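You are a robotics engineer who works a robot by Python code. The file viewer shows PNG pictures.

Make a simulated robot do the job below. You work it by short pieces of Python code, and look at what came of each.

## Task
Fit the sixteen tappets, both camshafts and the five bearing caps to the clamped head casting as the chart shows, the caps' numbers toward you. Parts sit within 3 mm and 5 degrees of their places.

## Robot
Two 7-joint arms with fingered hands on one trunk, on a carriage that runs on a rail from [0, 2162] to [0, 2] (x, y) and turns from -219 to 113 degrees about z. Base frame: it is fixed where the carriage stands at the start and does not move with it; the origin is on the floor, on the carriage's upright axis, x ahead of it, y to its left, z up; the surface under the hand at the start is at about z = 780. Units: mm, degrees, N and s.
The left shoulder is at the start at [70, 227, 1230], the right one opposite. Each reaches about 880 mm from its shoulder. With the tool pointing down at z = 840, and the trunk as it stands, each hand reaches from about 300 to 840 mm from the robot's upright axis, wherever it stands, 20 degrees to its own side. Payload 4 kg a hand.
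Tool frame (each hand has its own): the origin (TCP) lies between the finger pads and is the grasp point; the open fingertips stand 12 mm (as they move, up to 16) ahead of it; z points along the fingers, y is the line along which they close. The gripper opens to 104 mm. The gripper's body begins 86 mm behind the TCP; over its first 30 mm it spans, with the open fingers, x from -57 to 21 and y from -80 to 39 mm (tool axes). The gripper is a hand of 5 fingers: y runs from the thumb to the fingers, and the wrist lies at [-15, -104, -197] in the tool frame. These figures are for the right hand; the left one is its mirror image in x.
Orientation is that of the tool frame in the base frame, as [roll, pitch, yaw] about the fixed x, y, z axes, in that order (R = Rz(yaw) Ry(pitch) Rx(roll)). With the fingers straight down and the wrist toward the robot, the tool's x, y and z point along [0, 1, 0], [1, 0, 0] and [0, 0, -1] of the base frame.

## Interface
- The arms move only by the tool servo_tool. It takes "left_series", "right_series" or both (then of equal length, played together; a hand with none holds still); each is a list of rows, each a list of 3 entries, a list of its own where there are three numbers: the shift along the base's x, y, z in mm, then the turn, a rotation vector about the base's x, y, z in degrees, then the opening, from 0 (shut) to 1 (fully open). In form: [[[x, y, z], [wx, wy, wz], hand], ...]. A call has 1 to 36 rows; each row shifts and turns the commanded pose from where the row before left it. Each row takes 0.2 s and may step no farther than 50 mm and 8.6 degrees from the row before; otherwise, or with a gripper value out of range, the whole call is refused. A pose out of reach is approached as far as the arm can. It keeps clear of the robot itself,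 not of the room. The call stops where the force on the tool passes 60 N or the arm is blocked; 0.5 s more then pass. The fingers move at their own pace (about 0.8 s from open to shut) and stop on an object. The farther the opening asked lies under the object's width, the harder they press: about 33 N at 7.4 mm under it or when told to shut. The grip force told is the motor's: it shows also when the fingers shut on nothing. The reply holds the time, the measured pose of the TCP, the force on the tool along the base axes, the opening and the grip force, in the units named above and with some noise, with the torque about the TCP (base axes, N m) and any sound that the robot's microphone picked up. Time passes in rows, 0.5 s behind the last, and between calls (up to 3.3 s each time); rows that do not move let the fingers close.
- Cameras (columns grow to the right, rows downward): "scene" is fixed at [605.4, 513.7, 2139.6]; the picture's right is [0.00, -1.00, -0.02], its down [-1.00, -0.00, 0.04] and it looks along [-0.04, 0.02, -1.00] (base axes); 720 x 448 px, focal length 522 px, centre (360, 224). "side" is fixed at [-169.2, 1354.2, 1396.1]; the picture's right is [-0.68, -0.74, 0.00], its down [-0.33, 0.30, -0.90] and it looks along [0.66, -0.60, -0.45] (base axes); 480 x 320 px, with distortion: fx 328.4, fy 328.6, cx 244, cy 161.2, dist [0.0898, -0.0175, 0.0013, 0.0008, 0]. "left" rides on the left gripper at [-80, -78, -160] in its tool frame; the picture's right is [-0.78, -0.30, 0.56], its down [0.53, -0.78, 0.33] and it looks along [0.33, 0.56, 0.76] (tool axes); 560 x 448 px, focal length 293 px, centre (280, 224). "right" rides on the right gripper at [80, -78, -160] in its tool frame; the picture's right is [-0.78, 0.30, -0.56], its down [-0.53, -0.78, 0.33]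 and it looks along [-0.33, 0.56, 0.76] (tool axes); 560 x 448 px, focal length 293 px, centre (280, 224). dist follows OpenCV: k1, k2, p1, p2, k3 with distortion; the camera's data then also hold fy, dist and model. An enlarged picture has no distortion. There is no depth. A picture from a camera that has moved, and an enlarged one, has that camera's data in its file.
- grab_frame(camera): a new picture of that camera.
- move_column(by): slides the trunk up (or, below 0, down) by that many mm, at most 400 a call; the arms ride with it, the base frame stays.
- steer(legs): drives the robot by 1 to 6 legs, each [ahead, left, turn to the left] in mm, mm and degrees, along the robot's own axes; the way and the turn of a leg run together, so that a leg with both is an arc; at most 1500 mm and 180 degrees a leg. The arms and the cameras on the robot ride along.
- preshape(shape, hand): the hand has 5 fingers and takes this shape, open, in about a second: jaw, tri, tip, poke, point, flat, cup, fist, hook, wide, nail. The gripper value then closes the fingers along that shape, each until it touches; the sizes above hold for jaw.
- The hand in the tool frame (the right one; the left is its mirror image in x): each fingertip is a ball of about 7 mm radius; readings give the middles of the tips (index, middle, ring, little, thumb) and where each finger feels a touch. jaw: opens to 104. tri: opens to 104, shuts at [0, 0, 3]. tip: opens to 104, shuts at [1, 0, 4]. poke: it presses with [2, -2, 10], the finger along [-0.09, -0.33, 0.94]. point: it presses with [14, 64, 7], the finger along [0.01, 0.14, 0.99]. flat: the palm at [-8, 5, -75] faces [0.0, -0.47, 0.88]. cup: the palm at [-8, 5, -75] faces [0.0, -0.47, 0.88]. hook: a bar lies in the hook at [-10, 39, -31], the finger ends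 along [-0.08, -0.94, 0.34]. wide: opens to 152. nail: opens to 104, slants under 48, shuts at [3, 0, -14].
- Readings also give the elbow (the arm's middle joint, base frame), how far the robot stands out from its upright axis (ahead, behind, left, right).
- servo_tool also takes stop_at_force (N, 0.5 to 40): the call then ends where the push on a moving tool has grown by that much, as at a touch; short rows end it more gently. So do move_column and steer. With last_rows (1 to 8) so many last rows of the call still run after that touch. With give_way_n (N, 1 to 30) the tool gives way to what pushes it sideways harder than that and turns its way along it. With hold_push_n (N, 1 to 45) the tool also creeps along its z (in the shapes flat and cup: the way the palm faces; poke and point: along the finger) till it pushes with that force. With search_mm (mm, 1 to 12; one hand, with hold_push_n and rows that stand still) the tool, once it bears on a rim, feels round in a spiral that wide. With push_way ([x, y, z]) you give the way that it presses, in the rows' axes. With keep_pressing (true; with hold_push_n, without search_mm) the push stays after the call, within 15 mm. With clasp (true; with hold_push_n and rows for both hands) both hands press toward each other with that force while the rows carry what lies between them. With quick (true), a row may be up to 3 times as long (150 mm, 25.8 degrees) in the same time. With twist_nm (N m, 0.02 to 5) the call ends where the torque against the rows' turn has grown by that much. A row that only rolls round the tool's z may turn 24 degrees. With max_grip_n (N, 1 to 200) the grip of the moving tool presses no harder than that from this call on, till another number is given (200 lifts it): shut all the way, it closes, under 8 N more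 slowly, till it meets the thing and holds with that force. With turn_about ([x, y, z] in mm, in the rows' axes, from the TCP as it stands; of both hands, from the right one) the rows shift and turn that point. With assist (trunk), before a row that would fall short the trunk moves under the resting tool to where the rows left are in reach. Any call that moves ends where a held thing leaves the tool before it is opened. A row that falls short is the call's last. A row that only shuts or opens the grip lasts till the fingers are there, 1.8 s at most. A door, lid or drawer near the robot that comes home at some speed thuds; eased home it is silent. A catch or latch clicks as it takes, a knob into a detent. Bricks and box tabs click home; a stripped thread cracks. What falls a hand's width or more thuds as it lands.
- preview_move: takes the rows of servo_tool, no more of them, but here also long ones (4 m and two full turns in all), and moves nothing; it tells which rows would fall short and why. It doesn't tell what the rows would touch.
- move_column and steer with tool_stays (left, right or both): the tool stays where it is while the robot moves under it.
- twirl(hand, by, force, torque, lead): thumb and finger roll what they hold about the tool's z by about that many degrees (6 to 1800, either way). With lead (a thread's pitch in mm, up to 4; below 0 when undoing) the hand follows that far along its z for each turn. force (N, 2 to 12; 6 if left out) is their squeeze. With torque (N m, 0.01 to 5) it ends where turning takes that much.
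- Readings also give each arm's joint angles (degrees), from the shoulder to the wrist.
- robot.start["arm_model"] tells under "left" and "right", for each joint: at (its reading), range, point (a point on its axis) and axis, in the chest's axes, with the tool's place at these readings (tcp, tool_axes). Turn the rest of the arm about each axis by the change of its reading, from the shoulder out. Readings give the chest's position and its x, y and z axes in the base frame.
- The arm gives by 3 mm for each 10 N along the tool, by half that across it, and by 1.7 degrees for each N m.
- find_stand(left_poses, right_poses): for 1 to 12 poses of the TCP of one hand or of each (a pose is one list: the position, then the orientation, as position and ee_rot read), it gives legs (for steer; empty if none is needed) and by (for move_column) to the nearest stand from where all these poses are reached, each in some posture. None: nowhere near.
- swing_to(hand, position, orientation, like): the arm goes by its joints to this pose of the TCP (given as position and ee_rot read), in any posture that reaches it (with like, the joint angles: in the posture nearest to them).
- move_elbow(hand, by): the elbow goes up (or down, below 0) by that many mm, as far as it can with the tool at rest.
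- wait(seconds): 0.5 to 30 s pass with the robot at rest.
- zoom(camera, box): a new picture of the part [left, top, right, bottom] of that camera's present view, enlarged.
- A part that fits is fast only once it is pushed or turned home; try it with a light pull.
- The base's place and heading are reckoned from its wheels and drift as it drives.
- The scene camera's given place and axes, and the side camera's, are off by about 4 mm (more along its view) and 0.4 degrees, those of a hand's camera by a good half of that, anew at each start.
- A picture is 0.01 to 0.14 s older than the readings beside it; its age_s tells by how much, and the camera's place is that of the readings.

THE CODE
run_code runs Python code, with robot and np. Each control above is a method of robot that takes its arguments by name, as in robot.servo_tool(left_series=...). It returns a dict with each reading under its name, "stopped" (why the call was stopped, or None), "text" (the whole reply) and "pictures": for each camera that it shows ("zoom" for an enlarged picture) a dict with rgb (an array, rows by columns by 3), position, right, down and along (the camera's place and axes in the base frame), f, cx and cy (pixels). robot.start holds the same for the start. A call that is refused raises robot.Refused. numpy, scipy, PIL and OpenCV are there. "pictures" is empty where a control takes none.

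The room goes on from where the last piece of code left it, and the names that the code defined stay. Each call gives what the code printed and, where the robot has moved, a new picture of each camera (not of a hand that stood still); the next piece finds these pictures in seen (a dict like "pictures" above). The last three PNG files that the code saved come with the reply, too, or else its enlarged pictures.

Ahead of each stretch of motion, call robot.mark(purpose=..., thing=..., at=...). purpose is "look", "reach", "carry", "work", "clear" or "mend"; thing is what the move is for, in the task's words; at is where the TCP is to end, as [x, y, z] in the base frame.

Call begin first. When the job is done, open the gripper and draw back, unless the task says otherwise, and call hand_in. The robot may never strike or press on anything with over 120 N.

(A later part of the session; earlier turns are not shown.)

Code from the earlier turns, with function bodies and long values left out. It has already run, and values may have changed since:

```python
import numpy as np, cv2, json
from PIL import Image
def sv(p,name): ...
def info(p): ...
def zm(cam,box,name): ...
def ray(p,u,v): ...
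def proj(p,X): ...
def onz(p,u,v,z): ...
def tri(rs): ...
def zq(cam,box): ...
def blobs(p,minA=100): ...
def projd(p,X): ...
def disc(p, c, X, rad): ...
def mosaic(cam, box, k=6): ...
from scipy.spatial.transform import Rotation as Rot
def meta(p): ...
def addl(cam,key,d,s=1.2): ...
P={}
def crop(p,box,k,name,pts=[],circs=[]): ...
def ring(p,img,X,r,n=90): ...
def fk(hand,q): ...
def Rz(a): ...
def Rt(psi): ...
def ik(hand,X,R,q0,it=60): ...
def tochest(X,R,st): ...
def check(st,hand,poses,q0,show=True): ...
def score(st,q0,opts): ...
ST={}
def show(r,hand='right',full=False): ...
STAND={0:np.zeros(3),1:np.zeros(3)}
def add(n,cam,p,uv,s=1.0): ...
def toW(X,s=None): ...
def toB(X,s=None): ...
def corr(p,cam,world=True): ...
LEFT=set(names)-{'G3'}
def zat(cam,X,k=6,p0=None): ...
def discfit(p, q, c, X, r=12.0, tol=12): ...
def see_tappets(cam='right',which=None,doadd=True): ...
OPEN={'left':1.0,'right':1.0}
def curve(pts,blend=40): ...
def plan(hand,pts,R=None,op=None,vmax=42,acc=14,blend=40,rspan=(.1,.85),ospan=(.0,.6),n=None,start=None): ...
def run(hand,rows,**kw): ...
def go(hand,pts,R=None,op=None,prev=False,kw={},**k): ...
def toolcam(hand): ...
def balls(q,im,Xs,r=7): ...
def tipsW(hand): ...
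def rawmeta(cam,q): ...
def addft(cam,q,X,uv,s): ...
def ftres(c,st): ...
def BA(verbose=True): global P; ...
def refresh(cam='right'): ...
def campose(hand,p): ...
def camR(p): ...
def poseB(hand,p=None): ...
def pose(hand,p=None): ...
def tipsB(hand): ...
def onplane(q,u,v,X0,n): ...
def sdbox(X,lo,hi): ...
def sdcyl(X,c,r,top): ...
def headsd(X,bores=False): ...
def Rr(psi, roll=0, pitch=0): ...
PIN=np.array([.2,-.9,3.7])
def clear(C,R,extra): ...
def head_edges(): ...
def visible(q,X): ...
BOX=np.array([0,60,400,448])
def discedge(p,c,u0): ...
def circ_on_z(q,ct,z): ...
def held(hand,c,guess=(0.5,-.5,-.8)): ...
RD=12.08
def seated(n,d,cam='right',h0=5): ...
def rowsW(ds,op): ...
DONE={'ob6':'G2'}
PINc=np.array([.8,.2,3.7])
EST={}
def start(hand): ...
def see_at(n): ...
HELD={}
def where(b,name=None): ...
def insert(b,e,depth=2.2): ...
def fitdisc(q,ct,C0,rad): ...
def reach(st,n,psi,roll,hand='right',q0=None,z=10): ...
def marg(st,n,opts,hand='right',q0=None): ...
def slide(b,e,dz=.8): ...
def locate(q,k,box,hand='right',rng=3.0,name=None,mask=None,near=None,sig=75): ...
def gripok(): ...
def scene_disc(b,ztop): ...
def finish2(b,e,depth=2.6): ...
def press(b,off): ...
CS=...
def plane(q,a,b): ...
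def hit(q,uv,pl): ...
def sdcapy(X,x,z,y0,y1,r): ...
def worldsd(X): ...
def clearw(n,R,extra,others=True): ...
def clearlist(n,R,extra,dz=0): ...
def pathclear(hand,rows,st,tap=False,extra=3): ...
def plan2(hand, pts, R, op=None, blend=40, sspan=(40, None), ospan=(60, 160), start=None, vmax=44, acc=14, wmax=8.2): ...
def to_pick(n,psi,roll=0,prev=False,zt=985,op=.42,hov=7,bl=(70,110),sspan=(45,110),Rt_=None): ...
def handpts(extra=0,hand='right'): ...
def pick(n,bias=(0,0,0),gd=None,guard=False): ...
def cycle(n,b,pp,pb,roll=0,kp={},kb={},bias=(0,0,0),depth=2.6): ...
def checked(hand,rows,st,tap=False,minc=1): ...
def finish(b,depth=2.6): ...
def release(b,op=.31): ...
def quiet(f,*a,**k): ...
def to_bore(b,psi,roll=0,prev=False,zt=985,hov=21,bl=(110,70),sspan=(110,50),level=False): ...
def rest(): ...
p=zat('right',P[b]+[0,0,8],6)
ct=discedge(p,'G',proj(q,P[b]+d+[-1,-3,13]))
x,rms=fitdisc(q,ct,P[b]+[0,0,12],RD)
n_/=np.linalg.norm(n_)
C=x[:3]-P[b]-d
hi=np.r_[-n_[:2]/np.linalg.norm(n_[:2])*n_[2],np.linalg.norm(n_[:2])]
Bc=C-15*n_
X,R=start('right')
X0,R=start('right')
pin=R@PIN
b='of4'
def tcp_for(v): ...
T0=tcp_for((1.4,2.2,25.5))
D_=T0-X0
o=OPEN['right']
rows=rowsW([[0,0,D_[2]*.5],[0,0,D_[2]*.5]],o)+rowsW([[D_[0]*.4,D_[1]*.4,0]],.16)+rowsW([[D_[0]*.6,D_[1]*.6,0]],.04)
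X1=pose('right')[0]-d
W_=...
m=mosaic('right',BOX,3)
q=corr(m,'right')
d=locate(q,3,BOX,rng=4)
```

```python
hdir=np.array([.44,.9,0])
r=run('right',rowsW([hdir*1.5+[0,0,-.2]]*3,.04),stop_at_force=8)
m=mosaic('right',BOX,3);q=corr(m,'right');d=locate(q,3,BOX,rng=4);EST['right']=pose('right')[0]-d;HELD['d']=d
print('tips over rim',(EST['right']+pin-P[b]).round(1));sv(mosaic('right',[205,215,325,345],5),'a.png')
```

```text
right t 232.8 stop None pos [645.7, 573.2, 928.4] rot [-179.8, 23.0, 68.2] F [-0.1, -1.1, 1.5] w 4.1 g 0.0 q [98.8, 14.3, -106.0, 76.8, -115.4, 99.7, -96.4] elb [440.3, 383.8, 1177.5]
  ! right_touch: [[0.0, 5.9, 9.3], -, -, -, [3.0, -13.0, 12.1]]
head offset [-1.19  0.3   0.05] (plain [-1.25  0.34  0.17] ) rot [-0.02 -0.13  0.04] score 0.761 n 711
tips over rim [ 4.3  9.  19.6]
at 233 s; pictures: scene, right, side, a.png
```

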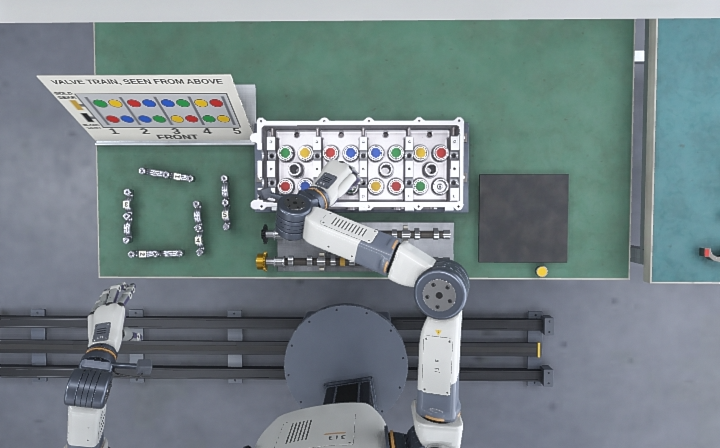

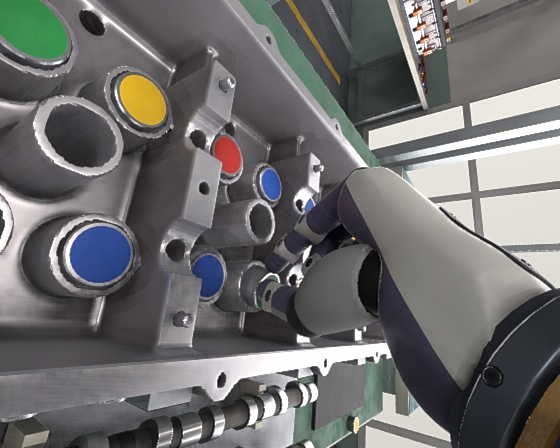

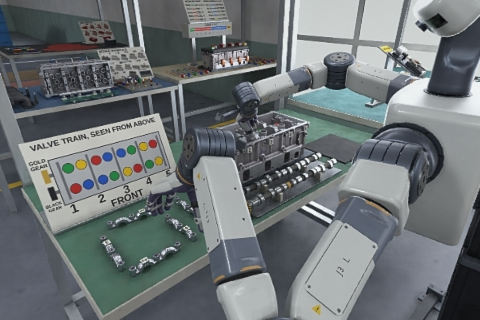

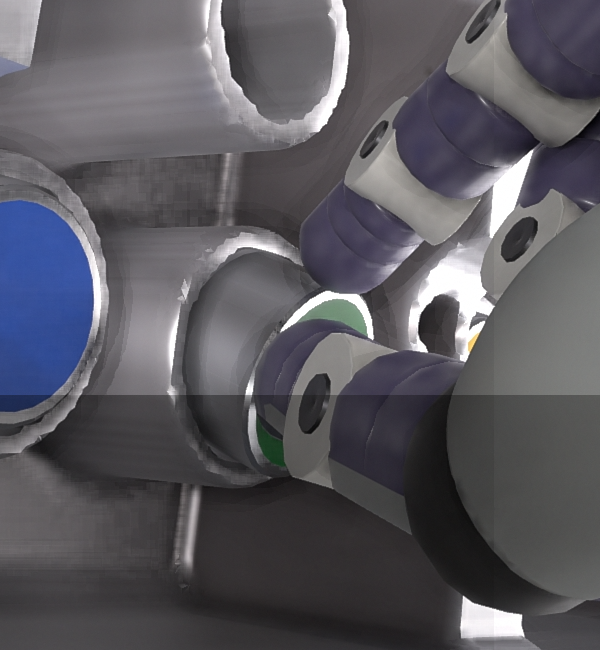

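```python
def cyl_overlay(q,C,n_,box,k,name,col=(255,0,0)):
    a=np.cross(n_,[1,0,0]);a/=np.linalg.norm(a);c=np.cross(n_,a);t=np.linspace(0,2*np.pi,60)
    l,tp,r_,bt=box;im=cv2.resize(q['rgb'][tp:bt,l:r_],None,fx=k,fy=k,interpolation=cv2.INTER_CUBIC)
    for cc,rr in((C,12.08),(C-15*n_,14)):
        for u in (proj(q,cc+rr*(np.outer(np.cos(t),a)+np.outer(np.sin(t),c)))-[l,tp])*k: cv2.circle(im,(int(u[0]),int(u[1])),1,col,-1)
    Image.fromarray(im).save(name)
m=mosaic('right',[205,235,305,325],6);q=corr(m,'right')
cyl_overlay(q,P[b]+d+C,n_,[150,100,500,480],2.2,'a.png')
print(ST['right_fingertips'])
X,R=start('right');print('touch',[(X+R@np.array(t)-P[b]).round(1) for t in ST['right_touch'] if t])
```

```text
[[1.1, 9.8, 5.2], [-8.8, -3.9, -46.3], [-24.6, -6.2, -55.1], [-37.3, -8.2, -62.4], [0.3, -9.5, 3.1]]
touch [array([ 9.7,  4.3, 14.5]), array([-7.2, 12.9, 10.8])]
at 233 s; pictures: a.png
```

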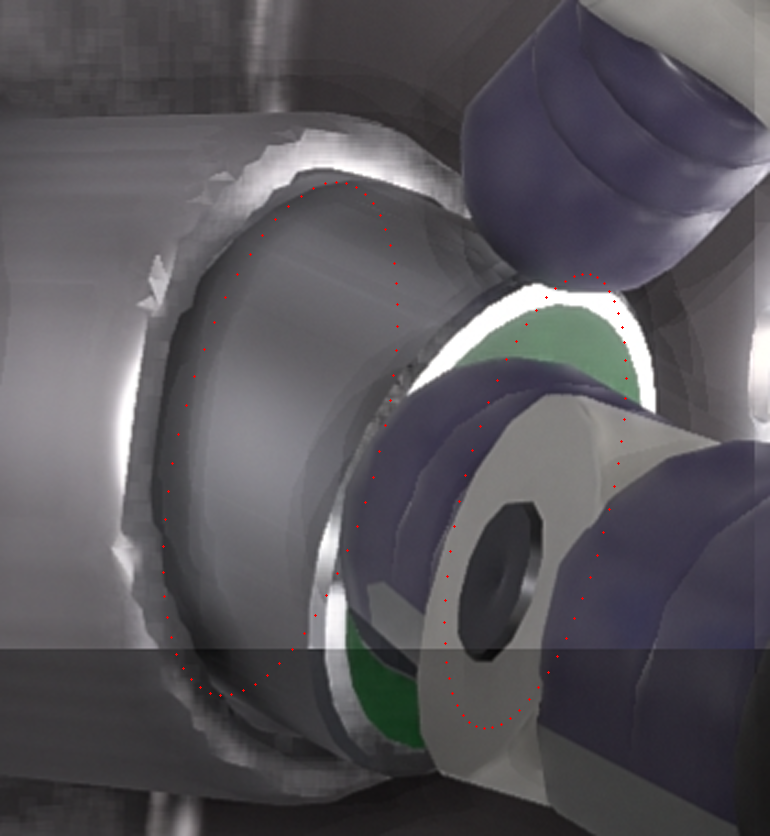

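```python
pts=np.array([(455,360),(490,334),(520,316),(562,305),(600,314),(624,342),(636,375),(639,398),(347,620),(349,670),(358,705),(378,732),(412,746)])/2.2+[150,100]
x,rms=fitdisc(q,pts,P[b]+[0,0,11],RD);n_=np.r_[x[3:],1];n_/=np.linalg.norm(n_);C=x[:3]-P[b]-d;print(C.round(1),n_.round(3),np.degrees(np.arccos(n_[2])).round(1),rms)
hi=np.r_[-n_[:2]/np.linalg.norm(n_[:2])*n_[2],np.linalg.norm(n_[:2])];Bc=C-15*n_
print('bottom centre',Bc.round(1),'high edge',(Bc+14*hi).round(1),'low edge',(Bc-14*hi).round(1))
cyl_overlay(q,P[b]+d+C,n_,[150,100,500,480],1.5,'a.png')
```

```text
[-3.3  0.4 11. ] [-0.316 -0.106  0.943] 19.4 0.039324575484353586
bottom centre [ 1.5  2.  -3.2] high edge [14.   6.2  1.5] low edge [-11.1  -2.2  -7.9]
at 233 s; pictures: a.png
```

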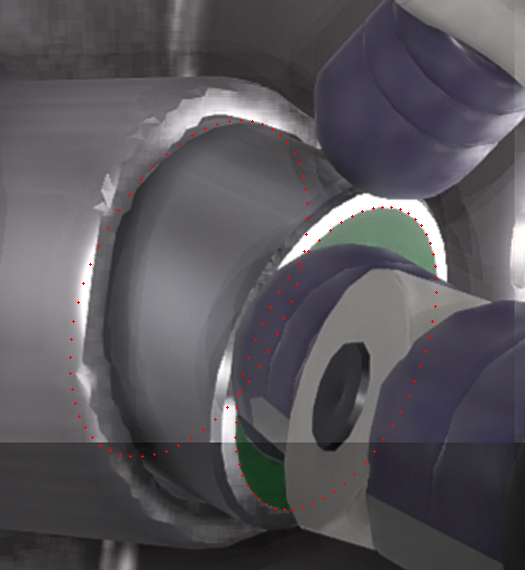

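```python
def tilted(b,c,seed):
    m=mosaic('right',BOX,3);q=corr(m,'right');d=locate(q,3,BOX,rng=4);EST['right']=pose('right')[0]-d;HELD['d']=d
    p=zat('right',P[b]+d+[0,0,8],6);q=corr(p,'right');ct=discedge(p,c,proj(q,P[b]+d+seed));sv(p,'a.png')
    if ct is None: print('no disc');return None,None
    x,rms=fitdisc(q,ct,P[b]+d+seed,RD);n_=np.r_[x[3:],1];n_/=np.linalg.norm(n_);C=x[:3]-P[b]-d
    hi=np.r_[-n_[:2]/np.linalg.norm(n_[:2])*n_[2],np.linalg.norm(n_[:2])];Bc=C-15*n_
    print('top',C.round(1),'n',n_.round(3),'tilt',np.degrees(np.arccos(n_[2])).round(1),'rms',rms.round(3),'high edge',(Bc+14*hi).round(1),'low edge',(Bc-14*hi).round(1));return C,n_
X0,Rc=start('right');R=Rr(-25,26);G=P[b]+[-1.5,0,24]-R@PIN
w=Rz(-STAND[CS][2])@Rot.from_matrix(R@Rc.T).as_rotvec(degrees=True);D_=G-X0
robot.mark(purpose='mend',thing='green tappet',at=(G-[0,0,16]).round().tolist())
rows=[[[0,0,5.],[0,0,0],.04],[[D_[0]*.5,D_[1]*.5,(D_[2]-5)/2],(w/2).tolist(),.18],[[D_[0]*.5,D_[1]*.5,(D_[2]-5)/2],(w/2).tolist(),.32]]
print(pathclear('right',rows,(X0,Rc)))
r=run('right',json.loads(json.dumps(rows,default=float)))
C,n_=tilted(b,'G',np.array([-3.3,.4,11]))
for psi,roll,pitch in[(-25,26,0),(-28,26,0),(-25,31,8),(-25,26,8)]:
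    print(psi,roll,pitch,clear(P[b]+[-2.4,.2,7.7],Rr(psi,roll,pitch),3.5),clear(P[b]+[-1.5,.2,9],Rr(psi,roll,pitch),0))
```

```text
[7, 9, 2]
right t 233.9 stop None pos [640.6, 564.8, 931.1] rot [-179.8, 25.8, 65.1] F [0.1, -0.3, -0.1] w 33.8 g 0.0 q [99.1, 13.3, -106.7, 75.1, -114.1, 103.1, -96.2] elb [443.0, 392.5, 1176.2]
head offset [-1.7   0.35  1.39] (plain [-1.71  0.36  1.42] ) rot [-0.04 -0.1   0.02] score 0.772 n 731
top [-3.1 -1.1 10.1] n [-0.305 -0.102  0.947] tilt 18.7 rms 0.033 high edge [14.1  4.6  0.4] low edge [-11.1  -3.8  -8.6]
-25 26 0 (-0.3, 'front') (3.2, 'front')
-28 26 0 (0.8, 'front') (3.1, 't3')
-25 31 8 (2.6, 'front') (4.6, 's2')
-25 26 8 (2.1, 'front') (4.1, 't3')
at 234 s; pictures: scene, right, side, a.png
```

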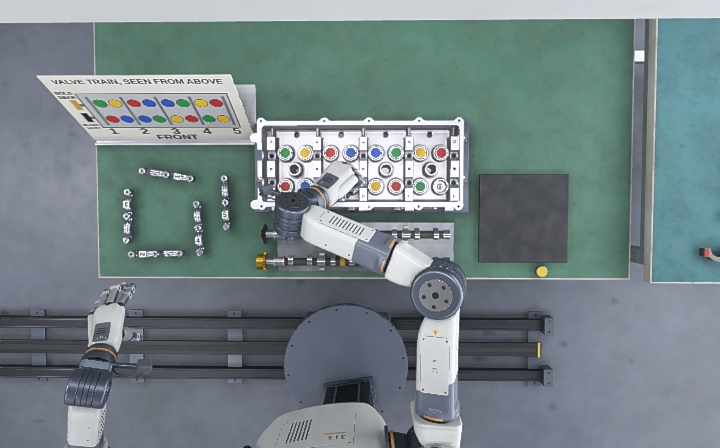

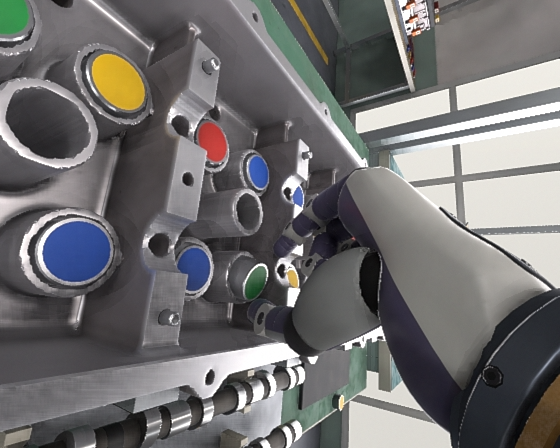

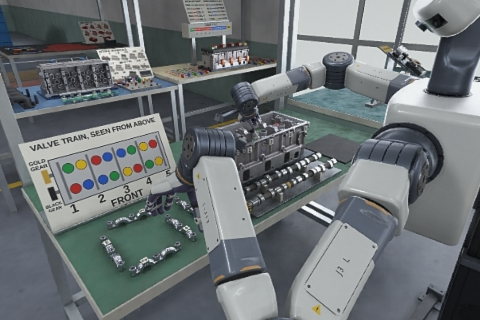

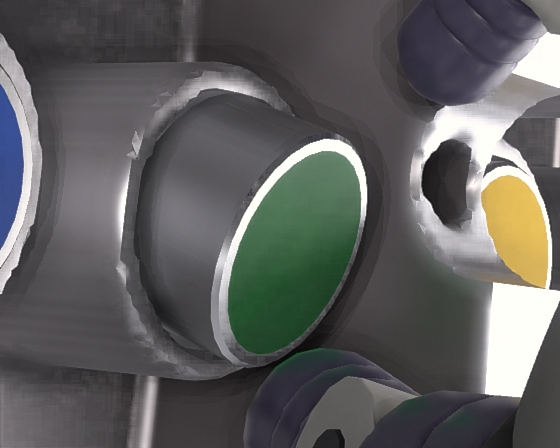

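```python
X0,Rc=start('right');R=Rr(-26,26,-2.5);G=P[b]+[-1.8,-.6,7.9]-R@PINc
w=Rz(-STAND[CS][2])@Rot.from_matrix(R@Rc.T).as_rotvec(degrees=True);D_=G-X0
rows=[[(D_*[.6,.6,.3]).tolist(),(w*.6).tolist(),.32],[(D_*[.4,.4,.3]).tolist(),(w*.4).tolist(),.32],[[0,0,D_[2]*.22],[0,0,0],.32],[[0,0,D_[2]*.18],[0,0,0],.32]]
r=run('right',json.loads(json.dumps(rows,default=float)),stop_at_force=3)
C,n_=tilted(b,'G',C);X,R=start('right');print('tips',[(X+R@np.array(t)-P[b]).round(1) for t in(ST['right_fingertips'][0],ST['right_fingertips'][4])])
```

```text
right t 235.3 stop None pos [637.4, 564.8, 917.2] rot [177.5, 26.4, 62.9] F [2.5, 1.2, 0.7] w 32.5 g 0.1 q [97.9, 12.6, -108.3, 76.1, -115.8, 103.8, -92.6] elb [445.9, 394.3, 1170.8]
  ! right_touch: [[-4.9, 25.0, 11.5], -, -, -, [-3.3, -41.1, -17.3]]
head offset [-1.42  0.35 -0.35] (plain [-1.54  0.34 -0.41] ) rot [0.01 0.   0.08] score 0.744 n 635
top [-3.2 -1.3 10.1] n [-0.303 -0.101  0.948] tilt 18.6 rms 0.047 high edge [13.9  4.4  0.4] low edge [-11.3  -4.   -8.6]
tips [array([ 17.6, -11.7,   9.2]), array([-25.3,   9.2,   8.7])]
at 235 s; pictures: scene, right, side, a.png
```

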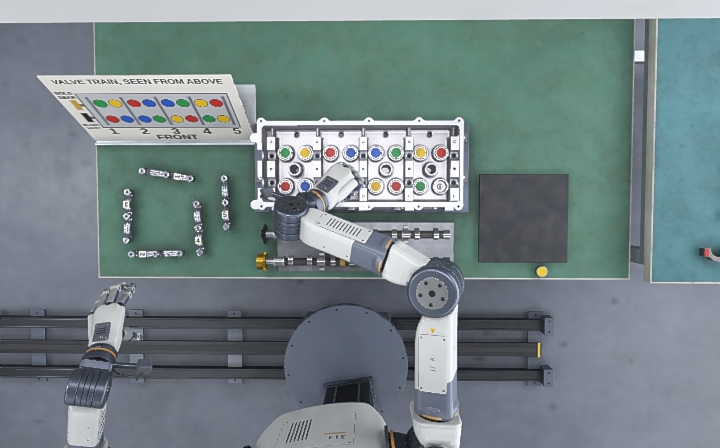

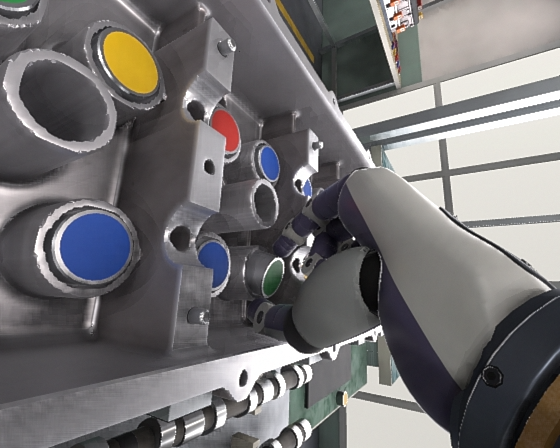

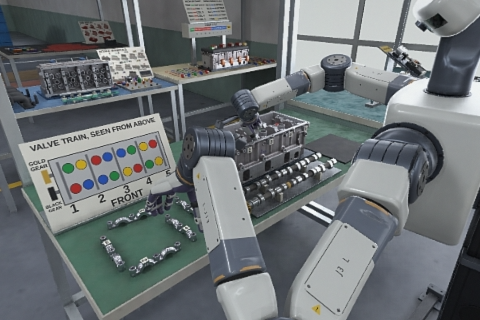

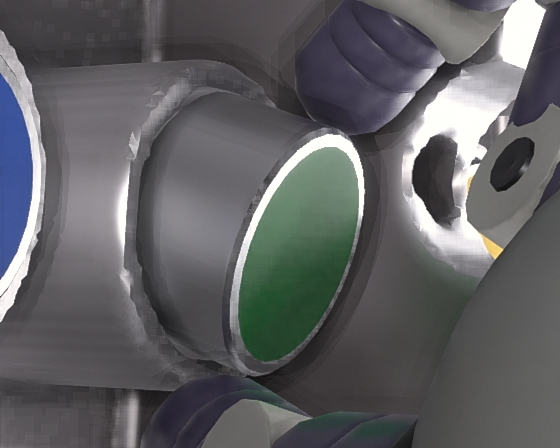

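```python
r=run('right',rowsW([[.6,.4,-.9]],.27)+rowsW([[0,0,0]],.1),max_grip_n=7)
C,n_=tilted(b,'G',C);X,R=start('right');print('tips',[(X+R@np.array(t)-P[b]).round(1) for t in(ST['right_fingertips'][0],ST['right_fingertips'][4])])
```

```text
right t 236.2 stop None pos [635.9, 564.0, 915.1] rot [177.2, 26.6, 62.8] F [-1.4, -0.5, 0.7] w 27.3 g 2.8 q [97.8, 12.5, -108.4, 76.1, -115.9, 103.7, -92.6] elb [441.7, 392.9, 1167.3]
  ! right_touch: [[1.7, 13.9, 2.6], -, -, -, [0.2, -13.7, 2.9]]
head offset [-1.72 -1.04  0.9 ] (plain [-2.   -0.9   0.93] ) rot [-0.09 -0.08  0.1 ] score 0.743 n 628
top [-2.8 -1.9 10.2] n [-0.269 -0.12   0.956] tilt 17.1 rms 0.046 high edge [13.4  5.4 -0. ] low edge [-11.   -5.5  -8.3]
tips [array([14.5, -9.3,  9. ]), array([-21.3,   7.8,   7.1])]
at 236 s; pictures: scene, right, side, a.png
```

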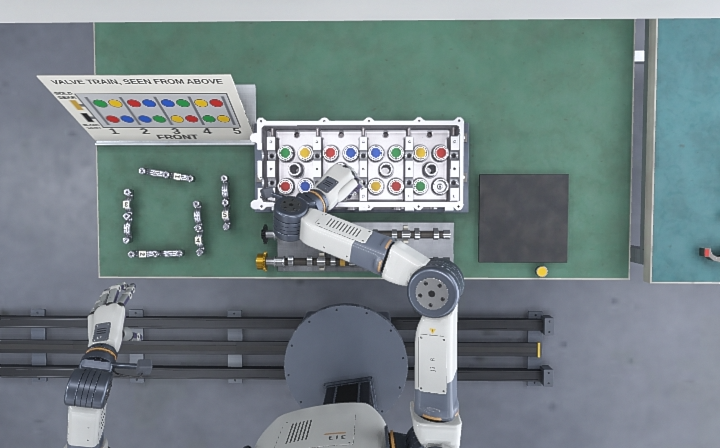

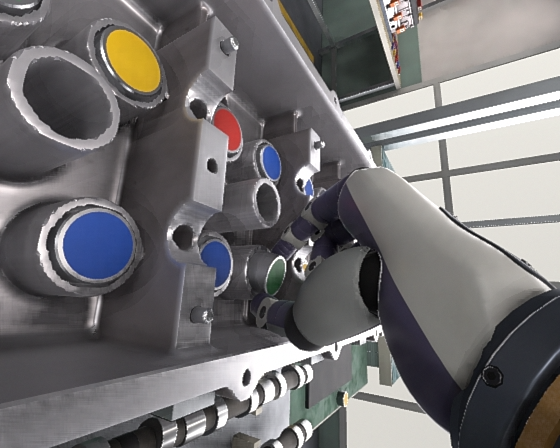

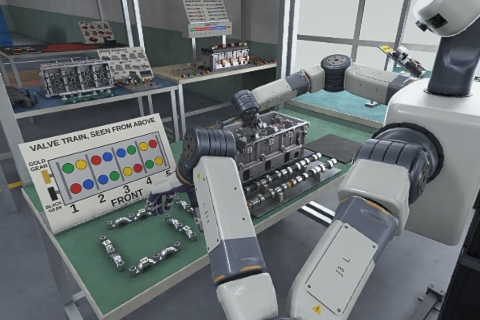

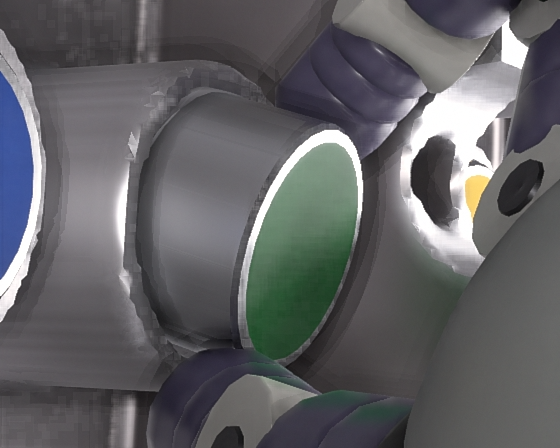

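```python
X,R=start('right');hi=np.r_[-n_[:2]/np.linalg.norm(n_[:2])*n_[2],np.linalg.norm(n_[:2])];Apt=P[b]+C-15*n_+14*hi
ax=np.cross(n_,[0,0,1]);ax/=np.linalg.norm(ax);h=np.r_[hi[:2],0]/np.linalg.norm(hi[:2])
rows=[];Xc=X.copy()
for k in range(4):
    Rk=Rot.from_rotvec(ax*2.0,degrees=True).as_matrix();Xn=Apt+Rk@(Xc-Apt)-h*.12+[0,0,-.35];rows.append([(Xn-Xc).round(3).tolist(),(ax*2.0).round(3).tolist(),.1]);Xc=Xn
print(robot.preview_move(right_series=rows)['text'].split('\n')[0],rows[0])
r=run('right',rows,stop_at_force=4)
C,n_=tilted(b,'G',C);X,R=start('right');print('tips',[(X+R@np.array(t)-P[b]).round(1) for t in(ST['right_fingertips'][0],ST['right_fingertips'][4])])
```

```text
every row is in reach [[0.241, 0.107, 0.238], [-0.813, 1.827, 0.0], 0.1]
right t 237.6 stop None pos [637.3, 564.3, 916.1] rot [-176.5, 32.5, 65.9] F [-0.7, -0.2, 1.4] w 26.9 g 2.6 q [97.1, 9.1, -108.5, 67.7, -112.2, 105.4, -101.8] elb [444.5, 414.4, 1165.8]
  ! right_touch: [[2.1, 16.3, 3.5], -, -, -, [-0.4, -13.5, 1.7]]
head offset [-1.72 -1.23 -0.51] (plain [-1.92 -1.04 -0.54] ) rot [-0.15 -0.06  0.04] score 0.724 n 587
top [-1.5 -1.9 11.6] n [-0.16  -0.126  0.979] tilt 11.7 rms 0.054 high edge [11.7  8.4 -0.2] low edge [-9.9 -8.5 -5.9]
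tips [array([15.6, -9.4,  8.5]), array([-20.2,   7.7,  10.3])]
at 238 s; pictures: scene, right, side, a.png
```

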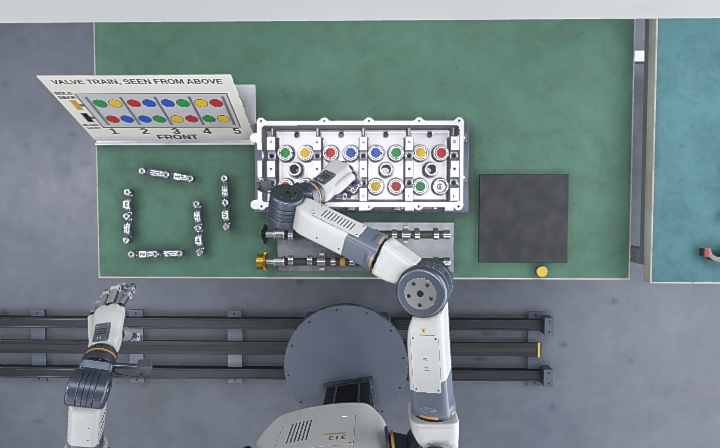

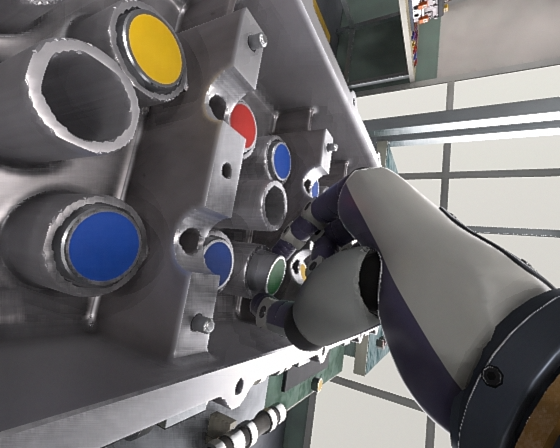

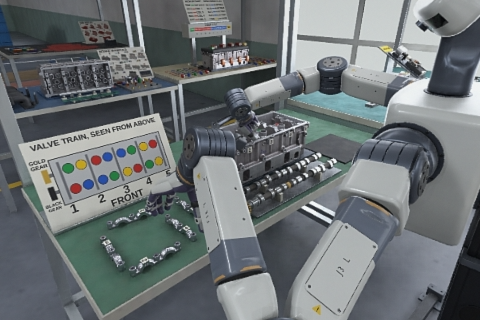

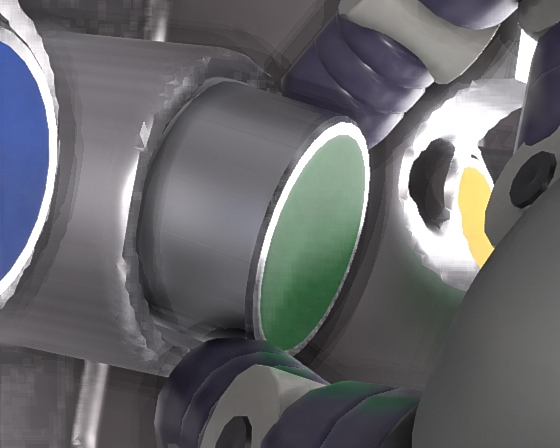

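```python
h=np.array([.79,.62,0]);r=run('right',rowsW([-h*.8+[0,0,-.2]],.1),stop_at_force=3)
C,n_=tilted(b,'G',C)
r=run('right',rowsW([[0,0,0]],.31))
C,n_=tilted(b,'G',np.array([-1,-1,7.5]))
```

```text
right t 238.0 stop None pos [637.1, 564.4, 916.2] rot [-176.6, 32.4, 65.9] F [-0.5, -0.9, -0.1] w 26.2 g 2.9 q [97.1, 9.1, -108.5, 67.7, -112.2, 105.4, -101.7] elb [444.5, 414.4, 1165.8]
  ! right_touch: [[2.4, 16.6, 5.6], -, -, -, [0.6, -13.4, 2.3]]
head offset [-1.76 -1.29 -0.37] (plain [-1.91 -1.21 -0.51] ) rot [-0.14 -0.07  0.05] score 0.71 n 587
top [-1.6 -2.1 11.4] n [-0.164 -0.134  0.977] tilt 12.2 rms 0.062 high edge [11.4  8.6 -0.3] low edge [-9.7 -8.8 -6.2]
right t 239.0 stop None pos [636.6, 564.7, 915.8] rot [-176.6, 32.4, 65.9] F [-0.2, 0.5, 0.3] w 29.1 g 0.0 q [97.0, 9.1, -108.5, 67.8, -112.2, 105.4, -101.6] elb [443.9, 414.9, 1163.7]
  ! right_touch: [[-0.4, 21.9, 8.9], -, -, -, -]
head offset [-1.96  0.02  0.25] (plain [-2.    0.19  0.3 ] ) rot [-0.14 -0.07 -0.03] score 0.709 n 585
no disc
at 239 s; pictures: scene, side, a.png
```

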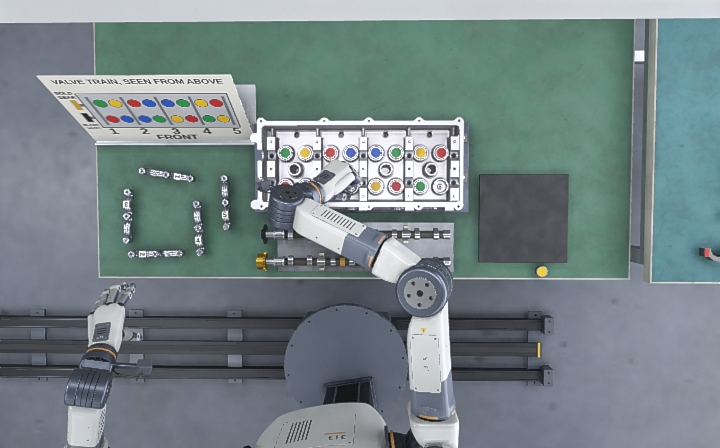

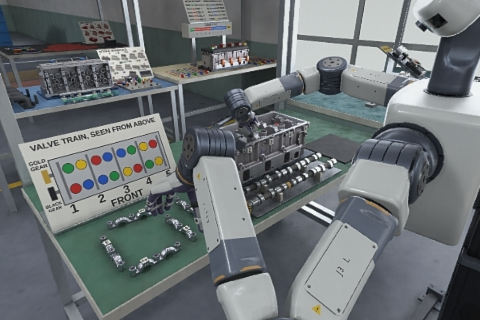

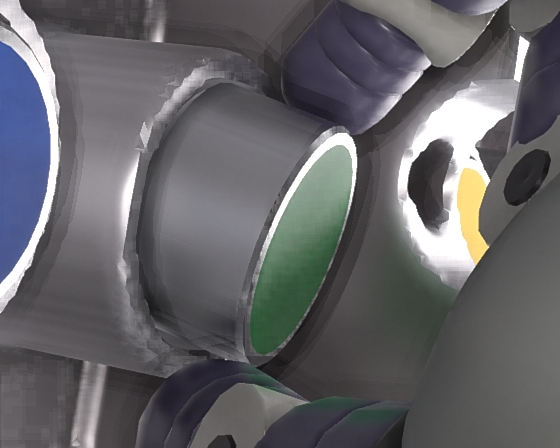

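```python
C,n_=tilted(b,'G',np.array([-2.5,-2.5,10.5]));X,R=start('right');print('tips',[(X+R@np.array(t)-P[b]).round(1) for t in(ST['right_fingertips'][0],ST['right_fingertips'][4])])
Image.fromarray(np.zeros((8,8,3),np.uint8)).save('a.png')
```

```text
head offset [-1.96  0.01  0.24] (plain [-2.    0.18  0.29] ) rot [-0.15 -0.07 -0.02] score 0.707 n 585
top [-2.6 -4.6  8.8] n [-0.227 -0.197  0.954] tilt 17.5 rms 0.051 high edge [10.9  7.1 -1.3] low edge [ -9.2 -10.4  -9.7]
tips [array([ 17.4, -11.7,   6.5]), array([-21.8,   9.3,   9.6])]
at 239 s; pictures: a.png
```

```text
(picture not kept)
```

```python
X0,R=start('right');IT=np.array([1.,9.6,5.0])
def idx_for(v): return P[b]+np.array(v)-R@IT
T0=idx_for((3.4,2.8,24.5));D_=T0-X0;o=OPEN['right']
robot.mark(purpose='mend',thing='green tappet',at=idx_for((5.6,4.7,11.2)).round().tolist())
rows=rowsW([[0,0,D_[2]*.5],[0,0,D_[2]*.5]],o)+rowsW([[D_[0]*.3,D_[1]*.3,0]],.16)+rowsW([[D_[0]*.7,D_[1]*.7,0]],.04)
print(pathclear('right',rows,(X0,R)))
run('right',rows)
m=mosaic('right',BOX,3);q=corr(m,'right');d=locate(q,3,BOX,rng=4);X1,R=pose('right');X1=X1-d;IT=np.array(ST['right_fingertips'][0]);print('index',(X1+R@IT-P[b]).round(1),'thumb',(X1+R@np.array(ST['right_fingertips'][4])-P[b]).round(1))
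W_=[X1,idx_for((3.4,2.8,21)),idx_for((4.2,3.5,19)),idx_for((5,4.2,17)),idx_for((5.4,4.6,14)),idx_for((5.6,4.7,11.8)),idx_for((5.6,4.7,10.3))]
r=run('right',rowsW(np.diff(W_,axis=0),.04),stop_at_force=6)
m=mosaic('right',BOX,3);q=corr(m,'right');d=locate(q,3,BOX,rng=4);EST['right']=pose('right')[0]-d;HELD['d']=d
print('index',(EST['right']+R@IT-P[b]).round(1));sv(mosaic('right',[215,225,315,335],4),'a.png')
```

```text
[1, 1, 7, 10]
right t 240.3 stop None pos [636.1, 571.7, 935.2] rot [-176.6, 32.4, 65.9] F [-0.1, -0.1, 0.2] w 9.8 g 6.3 q [98.7, 8.2, -107.7, 67.4, -111.1, 106.9, -102.4] elb [442.6, 420.4, 1173.7]
head offset [-1.46 -0.38  0.74] (plain [-1.44 -0.43  0.7 ] ) rot [-0.03 -0.06 -0.05] score 0.779 n 716
index [ 4.2  3.6 27.4] thumb [-11.4  11.   29.9]
right t 242.4 stop stopped in row 6 (right hand): the force on the tool changed by as much as was asked; the commanded pose now lies on the row's line, as far along as the tool got pos [637.2, 572.5, 922.3] rot [-176.8, 32.4, 65.8] F [0.1, 0.0, 1.9] w 4.4 g 0.1 q [97.4, 7.7, -108.4, 66.4, -111.8, 105.8, -102.0] elb [442.5, 419.8, 1167.2]
  ! right_touch: [[4.2, 10.7, 12.6], -, -, -, -]
head offset [-2.15 -1.42  1.15] (plain [-2.24 -1.38  1.2 ] ) rot [-0.02 -0.09  0.01] score 0.725 n 624
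index [ 6.   4.9 13.8]
at 243 s; pictures: scene, right, side, a.png
```

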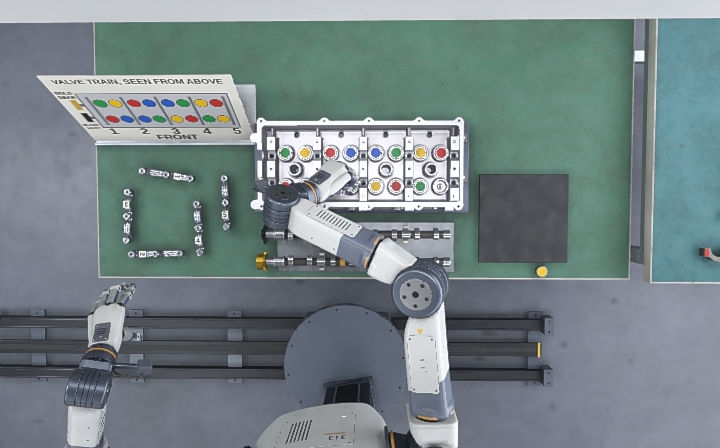

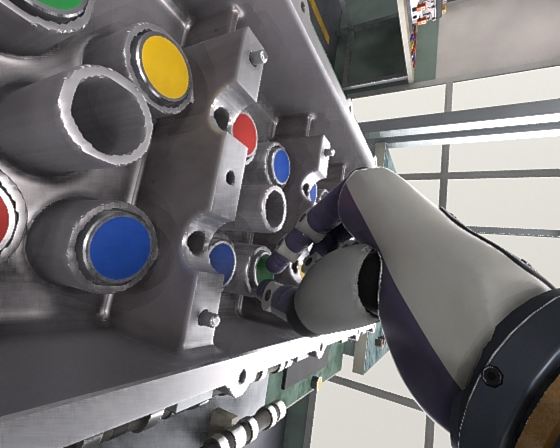

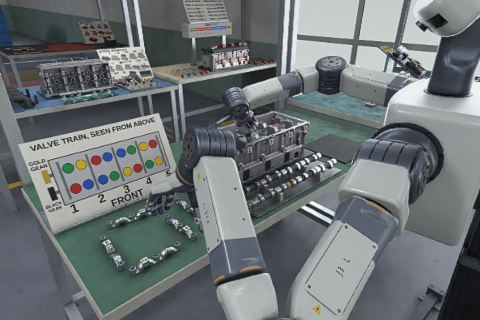

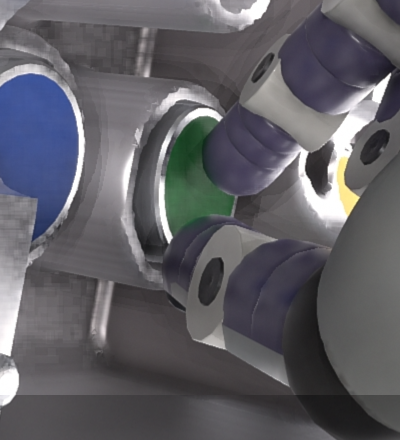

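```python
p=zat('right',P[b]+d+[0,0,4],6);q=corr(p,'right');ct=discedge(p,'G',proj(q,P[b]+d+[-1,6,4]))
# keep only edge points that border the bright rim
g=cv2.cvtColor(p['rgb'],cv2.COLOR_RGB2HSV);ce=ct.mean(0);o_=ct+4*(ct-ce)/np.linalg.norm(ct-ce,axis=1)[:,None];v=g[o_[:,1].astype(int),o_[:,0].astype(int)];k=(v[:,1]<40)&(v[:,2]>110)
x,rms=fitdisc(q,ct[k],P[b]+d+[0,0,4],RD);print(k.sum(),(x[:3]-P[b]-d).round(1),np.degrees(x[3:]).round(1),rms)
X,R=start('right');print('touch',(X+R@np.array(ST['right_touch'][0])-P[b]).round(1))
cyl_overlay(q,P[b]+d+[0,0,3.3],np.array([0,0,1.]),[130,60,430,400],1.5,'a.png')
```

```text
91 [ 0.6 -1.7  2.6] [3.2 0.2] 0.03872712359350217
touch [5.5 2.1 3.9]
at 243 s; pictures: a.png
```

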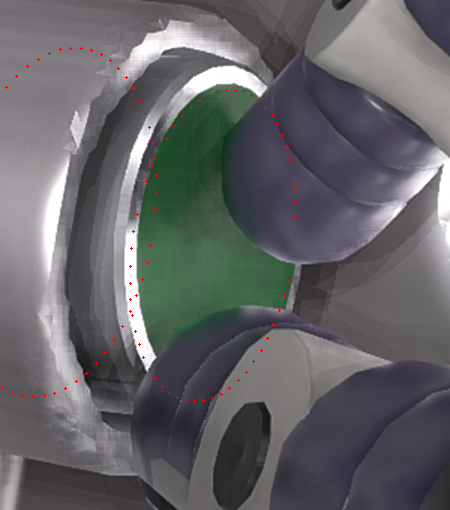

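```python
DONE['of4']='G3';LEFT.discard('G3')
def finish(b,depth=2.8):
    e=where(b)
    if e is None or np.hypot(*e[:2])>4 or np.hypot(*np.degrees(HELD['tilt']))>3.5: return print('stop at hover')
    if e[2]>9 or np.hypot(*e[:2])>1.5:
        dz=e[2]-2.6;r=run('right',rowsW([[-e[0]*.7,-e[1]*.7,-dz*.5],[-e[0]*.3,-e[1]*.3,-dz*.5]],.1),stop_at_force=3);e=where(b)
    dz=e[2]+depth;t0=HELD['tilt'].copy()
    r=run('right',rowsW([[-e[0]*.7,-e[1]*.7,-dz*.3],[0,0,-dz*.4],[0,0,-dz*.3]],.1),stop_at_force=3);e=where(b)
    if e[2]>-1.3:
        dt=np.degrees(HELD['tilt']-t0)
        if np.linalg.norm(dt)>.9: e=slide(b,np.r_[-dt/np.linalg.norm(dt)*1.0,0])
        elif .7<np.hypot(*e[:2])<2.5: e=slide(b,e)
    if e[2]>-1.3: return print('not in')
    ok=release(b);print('seated',ok);return ok
GD=2.9
quiet(cycle,'Y3','of8',-40,-22,27)
```

```text
rows 20 clear [7, 12, 21, 32, 35, 33, 33, 34, 39, 50, 77, 113, 148, 162, 159, 140, 124, 116, 97, 91]
right t 247.4 stop None pos [424.2, 78.3, 800.2] rot [-179.7, 26.8, 50.2] F [0.2, 0.6, 0.9] w 39.9 g 0.0 q [96.2, 96.2, -123.6, 117.2, -147.1, 82.3, -103.8] elb [135.8, 58.0, 1115.6]
  ! right_touch: [[3.2, 31.0, 12.3], -, -, -, -]
Y3 seen - known [-2.5 -2.2  0.2] tilt [-0.1 -0.3] rms 0.028 in tool [-0.4  1.6  7.1]
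right t 249.3 stop None pos [421.6, 72.9, 795.3] rot [-179.8, 26.8, 50.1] F [-0.6, 0.1, 1.0] w 24.4 g 9.7 q [95.7, 96.3, -124.0, 116.7, -147.7, 81.4, -103.4] elb [137.3, 57.4, 1113.9]
  ! right_touch: [[1.4, 12.6, 2.9], -, -, -, [1.2, -14.8, 1.7]]
held: tool [ 1.26  1.12 -0.45] world tilt deg [0.5 0.9] rms 0.027
grip depth 3.5
rows 16 clear [87, 96, 116, 127, 141, 158, 163, 154, 114, 74, 42, 29, 27, 13, 3, -1]
stop at carry
at 249 s; pictures: scene, right, side, a.png
```

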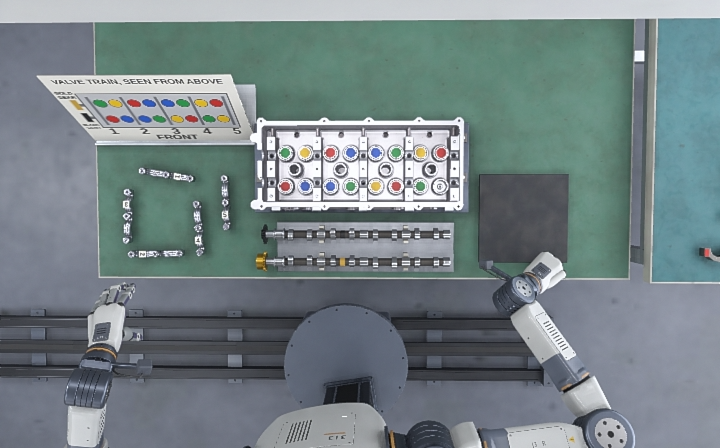

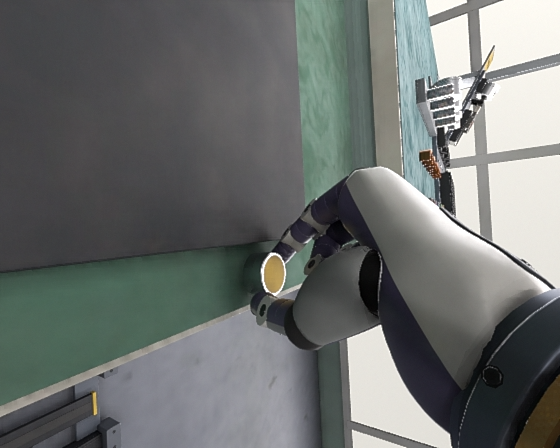

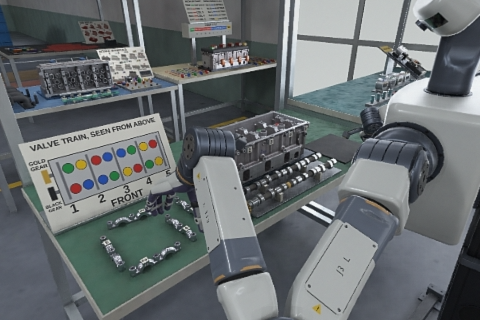

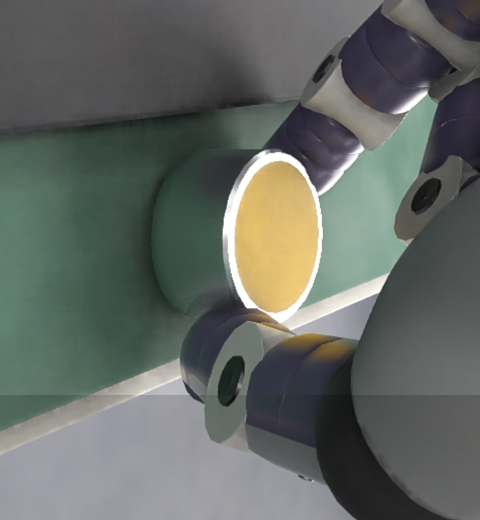

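```python
print(clear(P['of8']+[0,0,9.3],Rr(-23,27),0),clear(P['of8']+[0,0,9.3],Rr(-23,27),2.5))
b='of8';R=Rr(-23,27);X0,Rc=start('right');G=P[b]+[.8,0,24]-R@HELD['t']
rows=plan2('right',[[X0[0],X0[1],985],[G[0],G[1],985],G],R,None,blend=[(110,70),(40,26)],sspan=(110,50),start=(X0,Rc))
def rest():
    if not checked('right',rows,(X0,Rc),True,0): return
    robot.mark(purpose='carry',thing='yellow tappet',at=(G-[0,0,11]).round().tolist());r=run('right',rows)
    return finish(b)
quiet(rest)
```

```text
(3.7, 't5') (1.9, 'front')
rows 16 clear [87, 96, 116, 127, 141, 158, 162, 153, 113, 74, 42, 29, 27, 14, 3, 1]
right t 253.0 stop None pos [639.7, 350.7, 929.1] rot [-179.9, 27.0, 66.8] F [-0.6, 0.2, -0.2] w 23.9 g 10.4 q [96.5, 46.3, -102.0, 95.2, -127.6, 99.3, -109.5] elb [385.1, 206.1, 1151.2]
  ! right_touch: [[-0.3, 13.6, 3.0], -, -, -, [-0.2, -13.6, 1.4]]
head offset [-1.77 -0.93  0.05] (plain [-1.88 -0.86 -0.1 ] ) rot [-0.15 -0.02  0.06] score 0.714 n 699
held: tool [ 0.97  1.04 -0.56] world tilt deg [1.7 1.6] rms 0.031
top - bore [ 2.05  0.49 24.88] bottom [1.6  0.06 9.88]
right t 253.8 stop None pos [637.1, 348.7, 923.6] rot [-179.9, 27.1, 67.3] F [0.8, -0.4, -0.6] w 23.9 g 10.3 q [96.0, 46.8, -102.3, 96.0, -128.1, 98.6, -109.2] elb [386.1, 204.6, 1149.7]
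  ! right_touch: [[-0.8, 13.7, 2.5], -, -, -, [-0.1, -13.4, 2.7]]
head offset [-1.87 -1.01 -0.24] (plain [-1.88 -1.02 -0.29] ) rot [-0.07 -0.02  0.02] score 0.706 n 649
held: tool [ 0.93  1.07 -0.47] world tilt deg [1.7 1.5] rms 0.03
top - bore [-0.06 -1.01 18.8 ] bottom [-0.49 -1.41  3.8 ]
right t 254.8 stop None pos [637.9, 350.2, 917.0] rot [-179.9, 27.1, 67.3] F [0.5, -1.0, -1.3] w 24.0 g 9.9 q [95.4, 46.6, -102.5, 95.8, -128.4, 98.2, -108.7] elb [384.3, 204.7, 1147.6]
  ! right_touch: [[-0.2, 12.8, 3.5], -, -, -, [0.1, -12.8, 1.9]]
head offset [-0.94 -1.61  0.36] (plain [-1.11 -1.56  0.4 ] ) rot [-0.08 -0.13  0.1 ] score 0.679 n 605
held: tool [ 1.05  1.07 -0.58] world tilt deg [1.6 1.7] rms 0.039
top - bore [ 0.03  0.2  12.45] bottom [-0.38 -0.26 -2.55]
right t 256.1 stop None pos [637.9, 350.6, 917.0] rot [-179.9, 26.9, 67.3] F [0.2, -0.1, 0.0] w 32.0 g 0.0 q [95.4, 46.6, -102.5, 95.8, -128.5, 98.2, -108.7] elb [384.3, 204.7, 1147.6]
  ! right_touch: [[-5.0, 22.0, 11.3], -, -, -, -]
head offset [-0.84 -1.54  0.18] (plain [-1.06 -1.52  0.32] ) rot [-0.08 -0.15  0.09] score 0.678 n 603
of8 top - rim [0.3 1.5 9.7] tilt [ 1.1 11.7] rms 0.028
seated False
at 256 s; pictures: scene, right, side, a.png
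```

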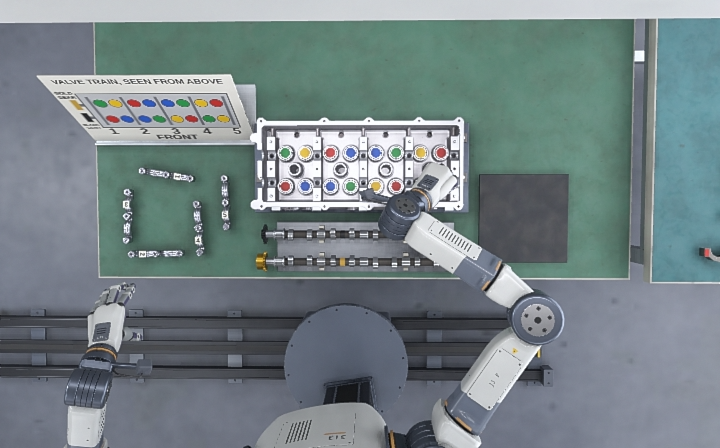

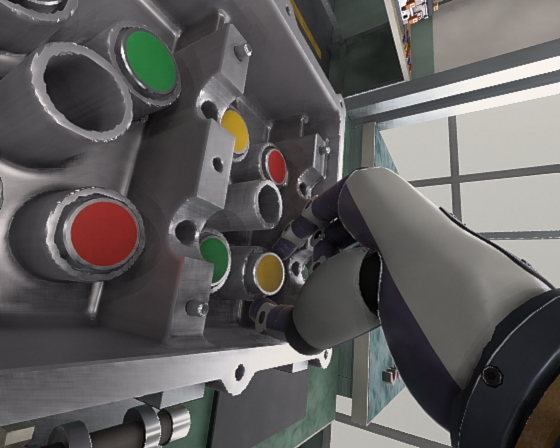

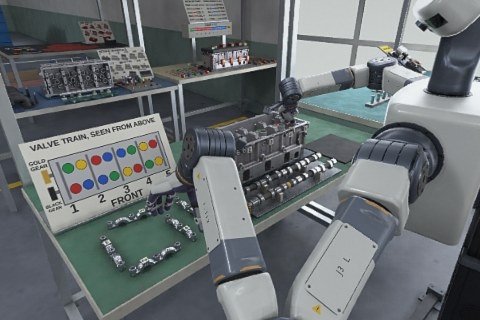

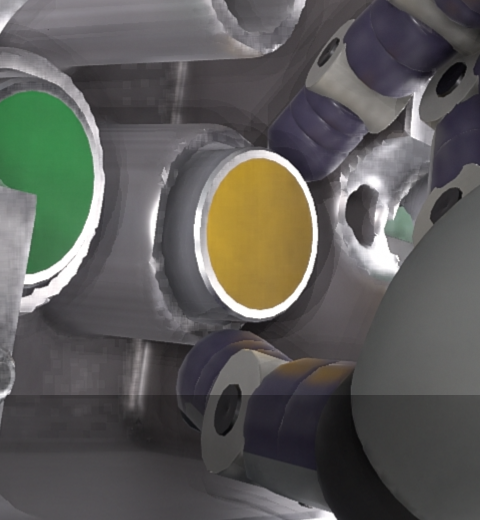

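```python
press('of8',(-2.2,-4.3))
```

```text
right t 258.5 stop None pos [640.5, 347.2, 929.4] rot [-179.8, 27.1, 67.4] F [-0.4, -0.3, -0.4] w 8.7 g 5.7 q [96.6, 47.2, -102.1, 95.8, -127.9, 98.7, -110.1] elb [384.1, 199.7, 1153.5]
right t 260.2 stop stopped in row 4 (right hand): the force on the tool changed by as much as was asked; the commanded pose now lies on the row's line, as far along as the tool got pos [638.6, 345.3, 919.5] rot [-179.9, 27.1, 67.3] F [-0.1, -0.2, 1.1] w 3.9 g 0.0 q [95.6, 47.0, -102.4, 95.7, -128.5, 98.1, -109.2] elb [381.5, 203.5, 1147.6]
  ! right_touch: [[3.5, 9.3, 9.3], -, -, -, [2.7, -9.8, 9.3]]
head offset [-1.41  0.07  0.35] (plain [-1.57  0.12  0.42] ) rot [-0.08 -0.11  0.1 ] score 0.683 n 618
tips over rim [-2.1 -5.1 11.1]
of8 top - rim [0.4 0.5 3.9] tilt [-0.  -2.1] rms 0.079
at 260 s; pictures: scene, right, side, a.png
```

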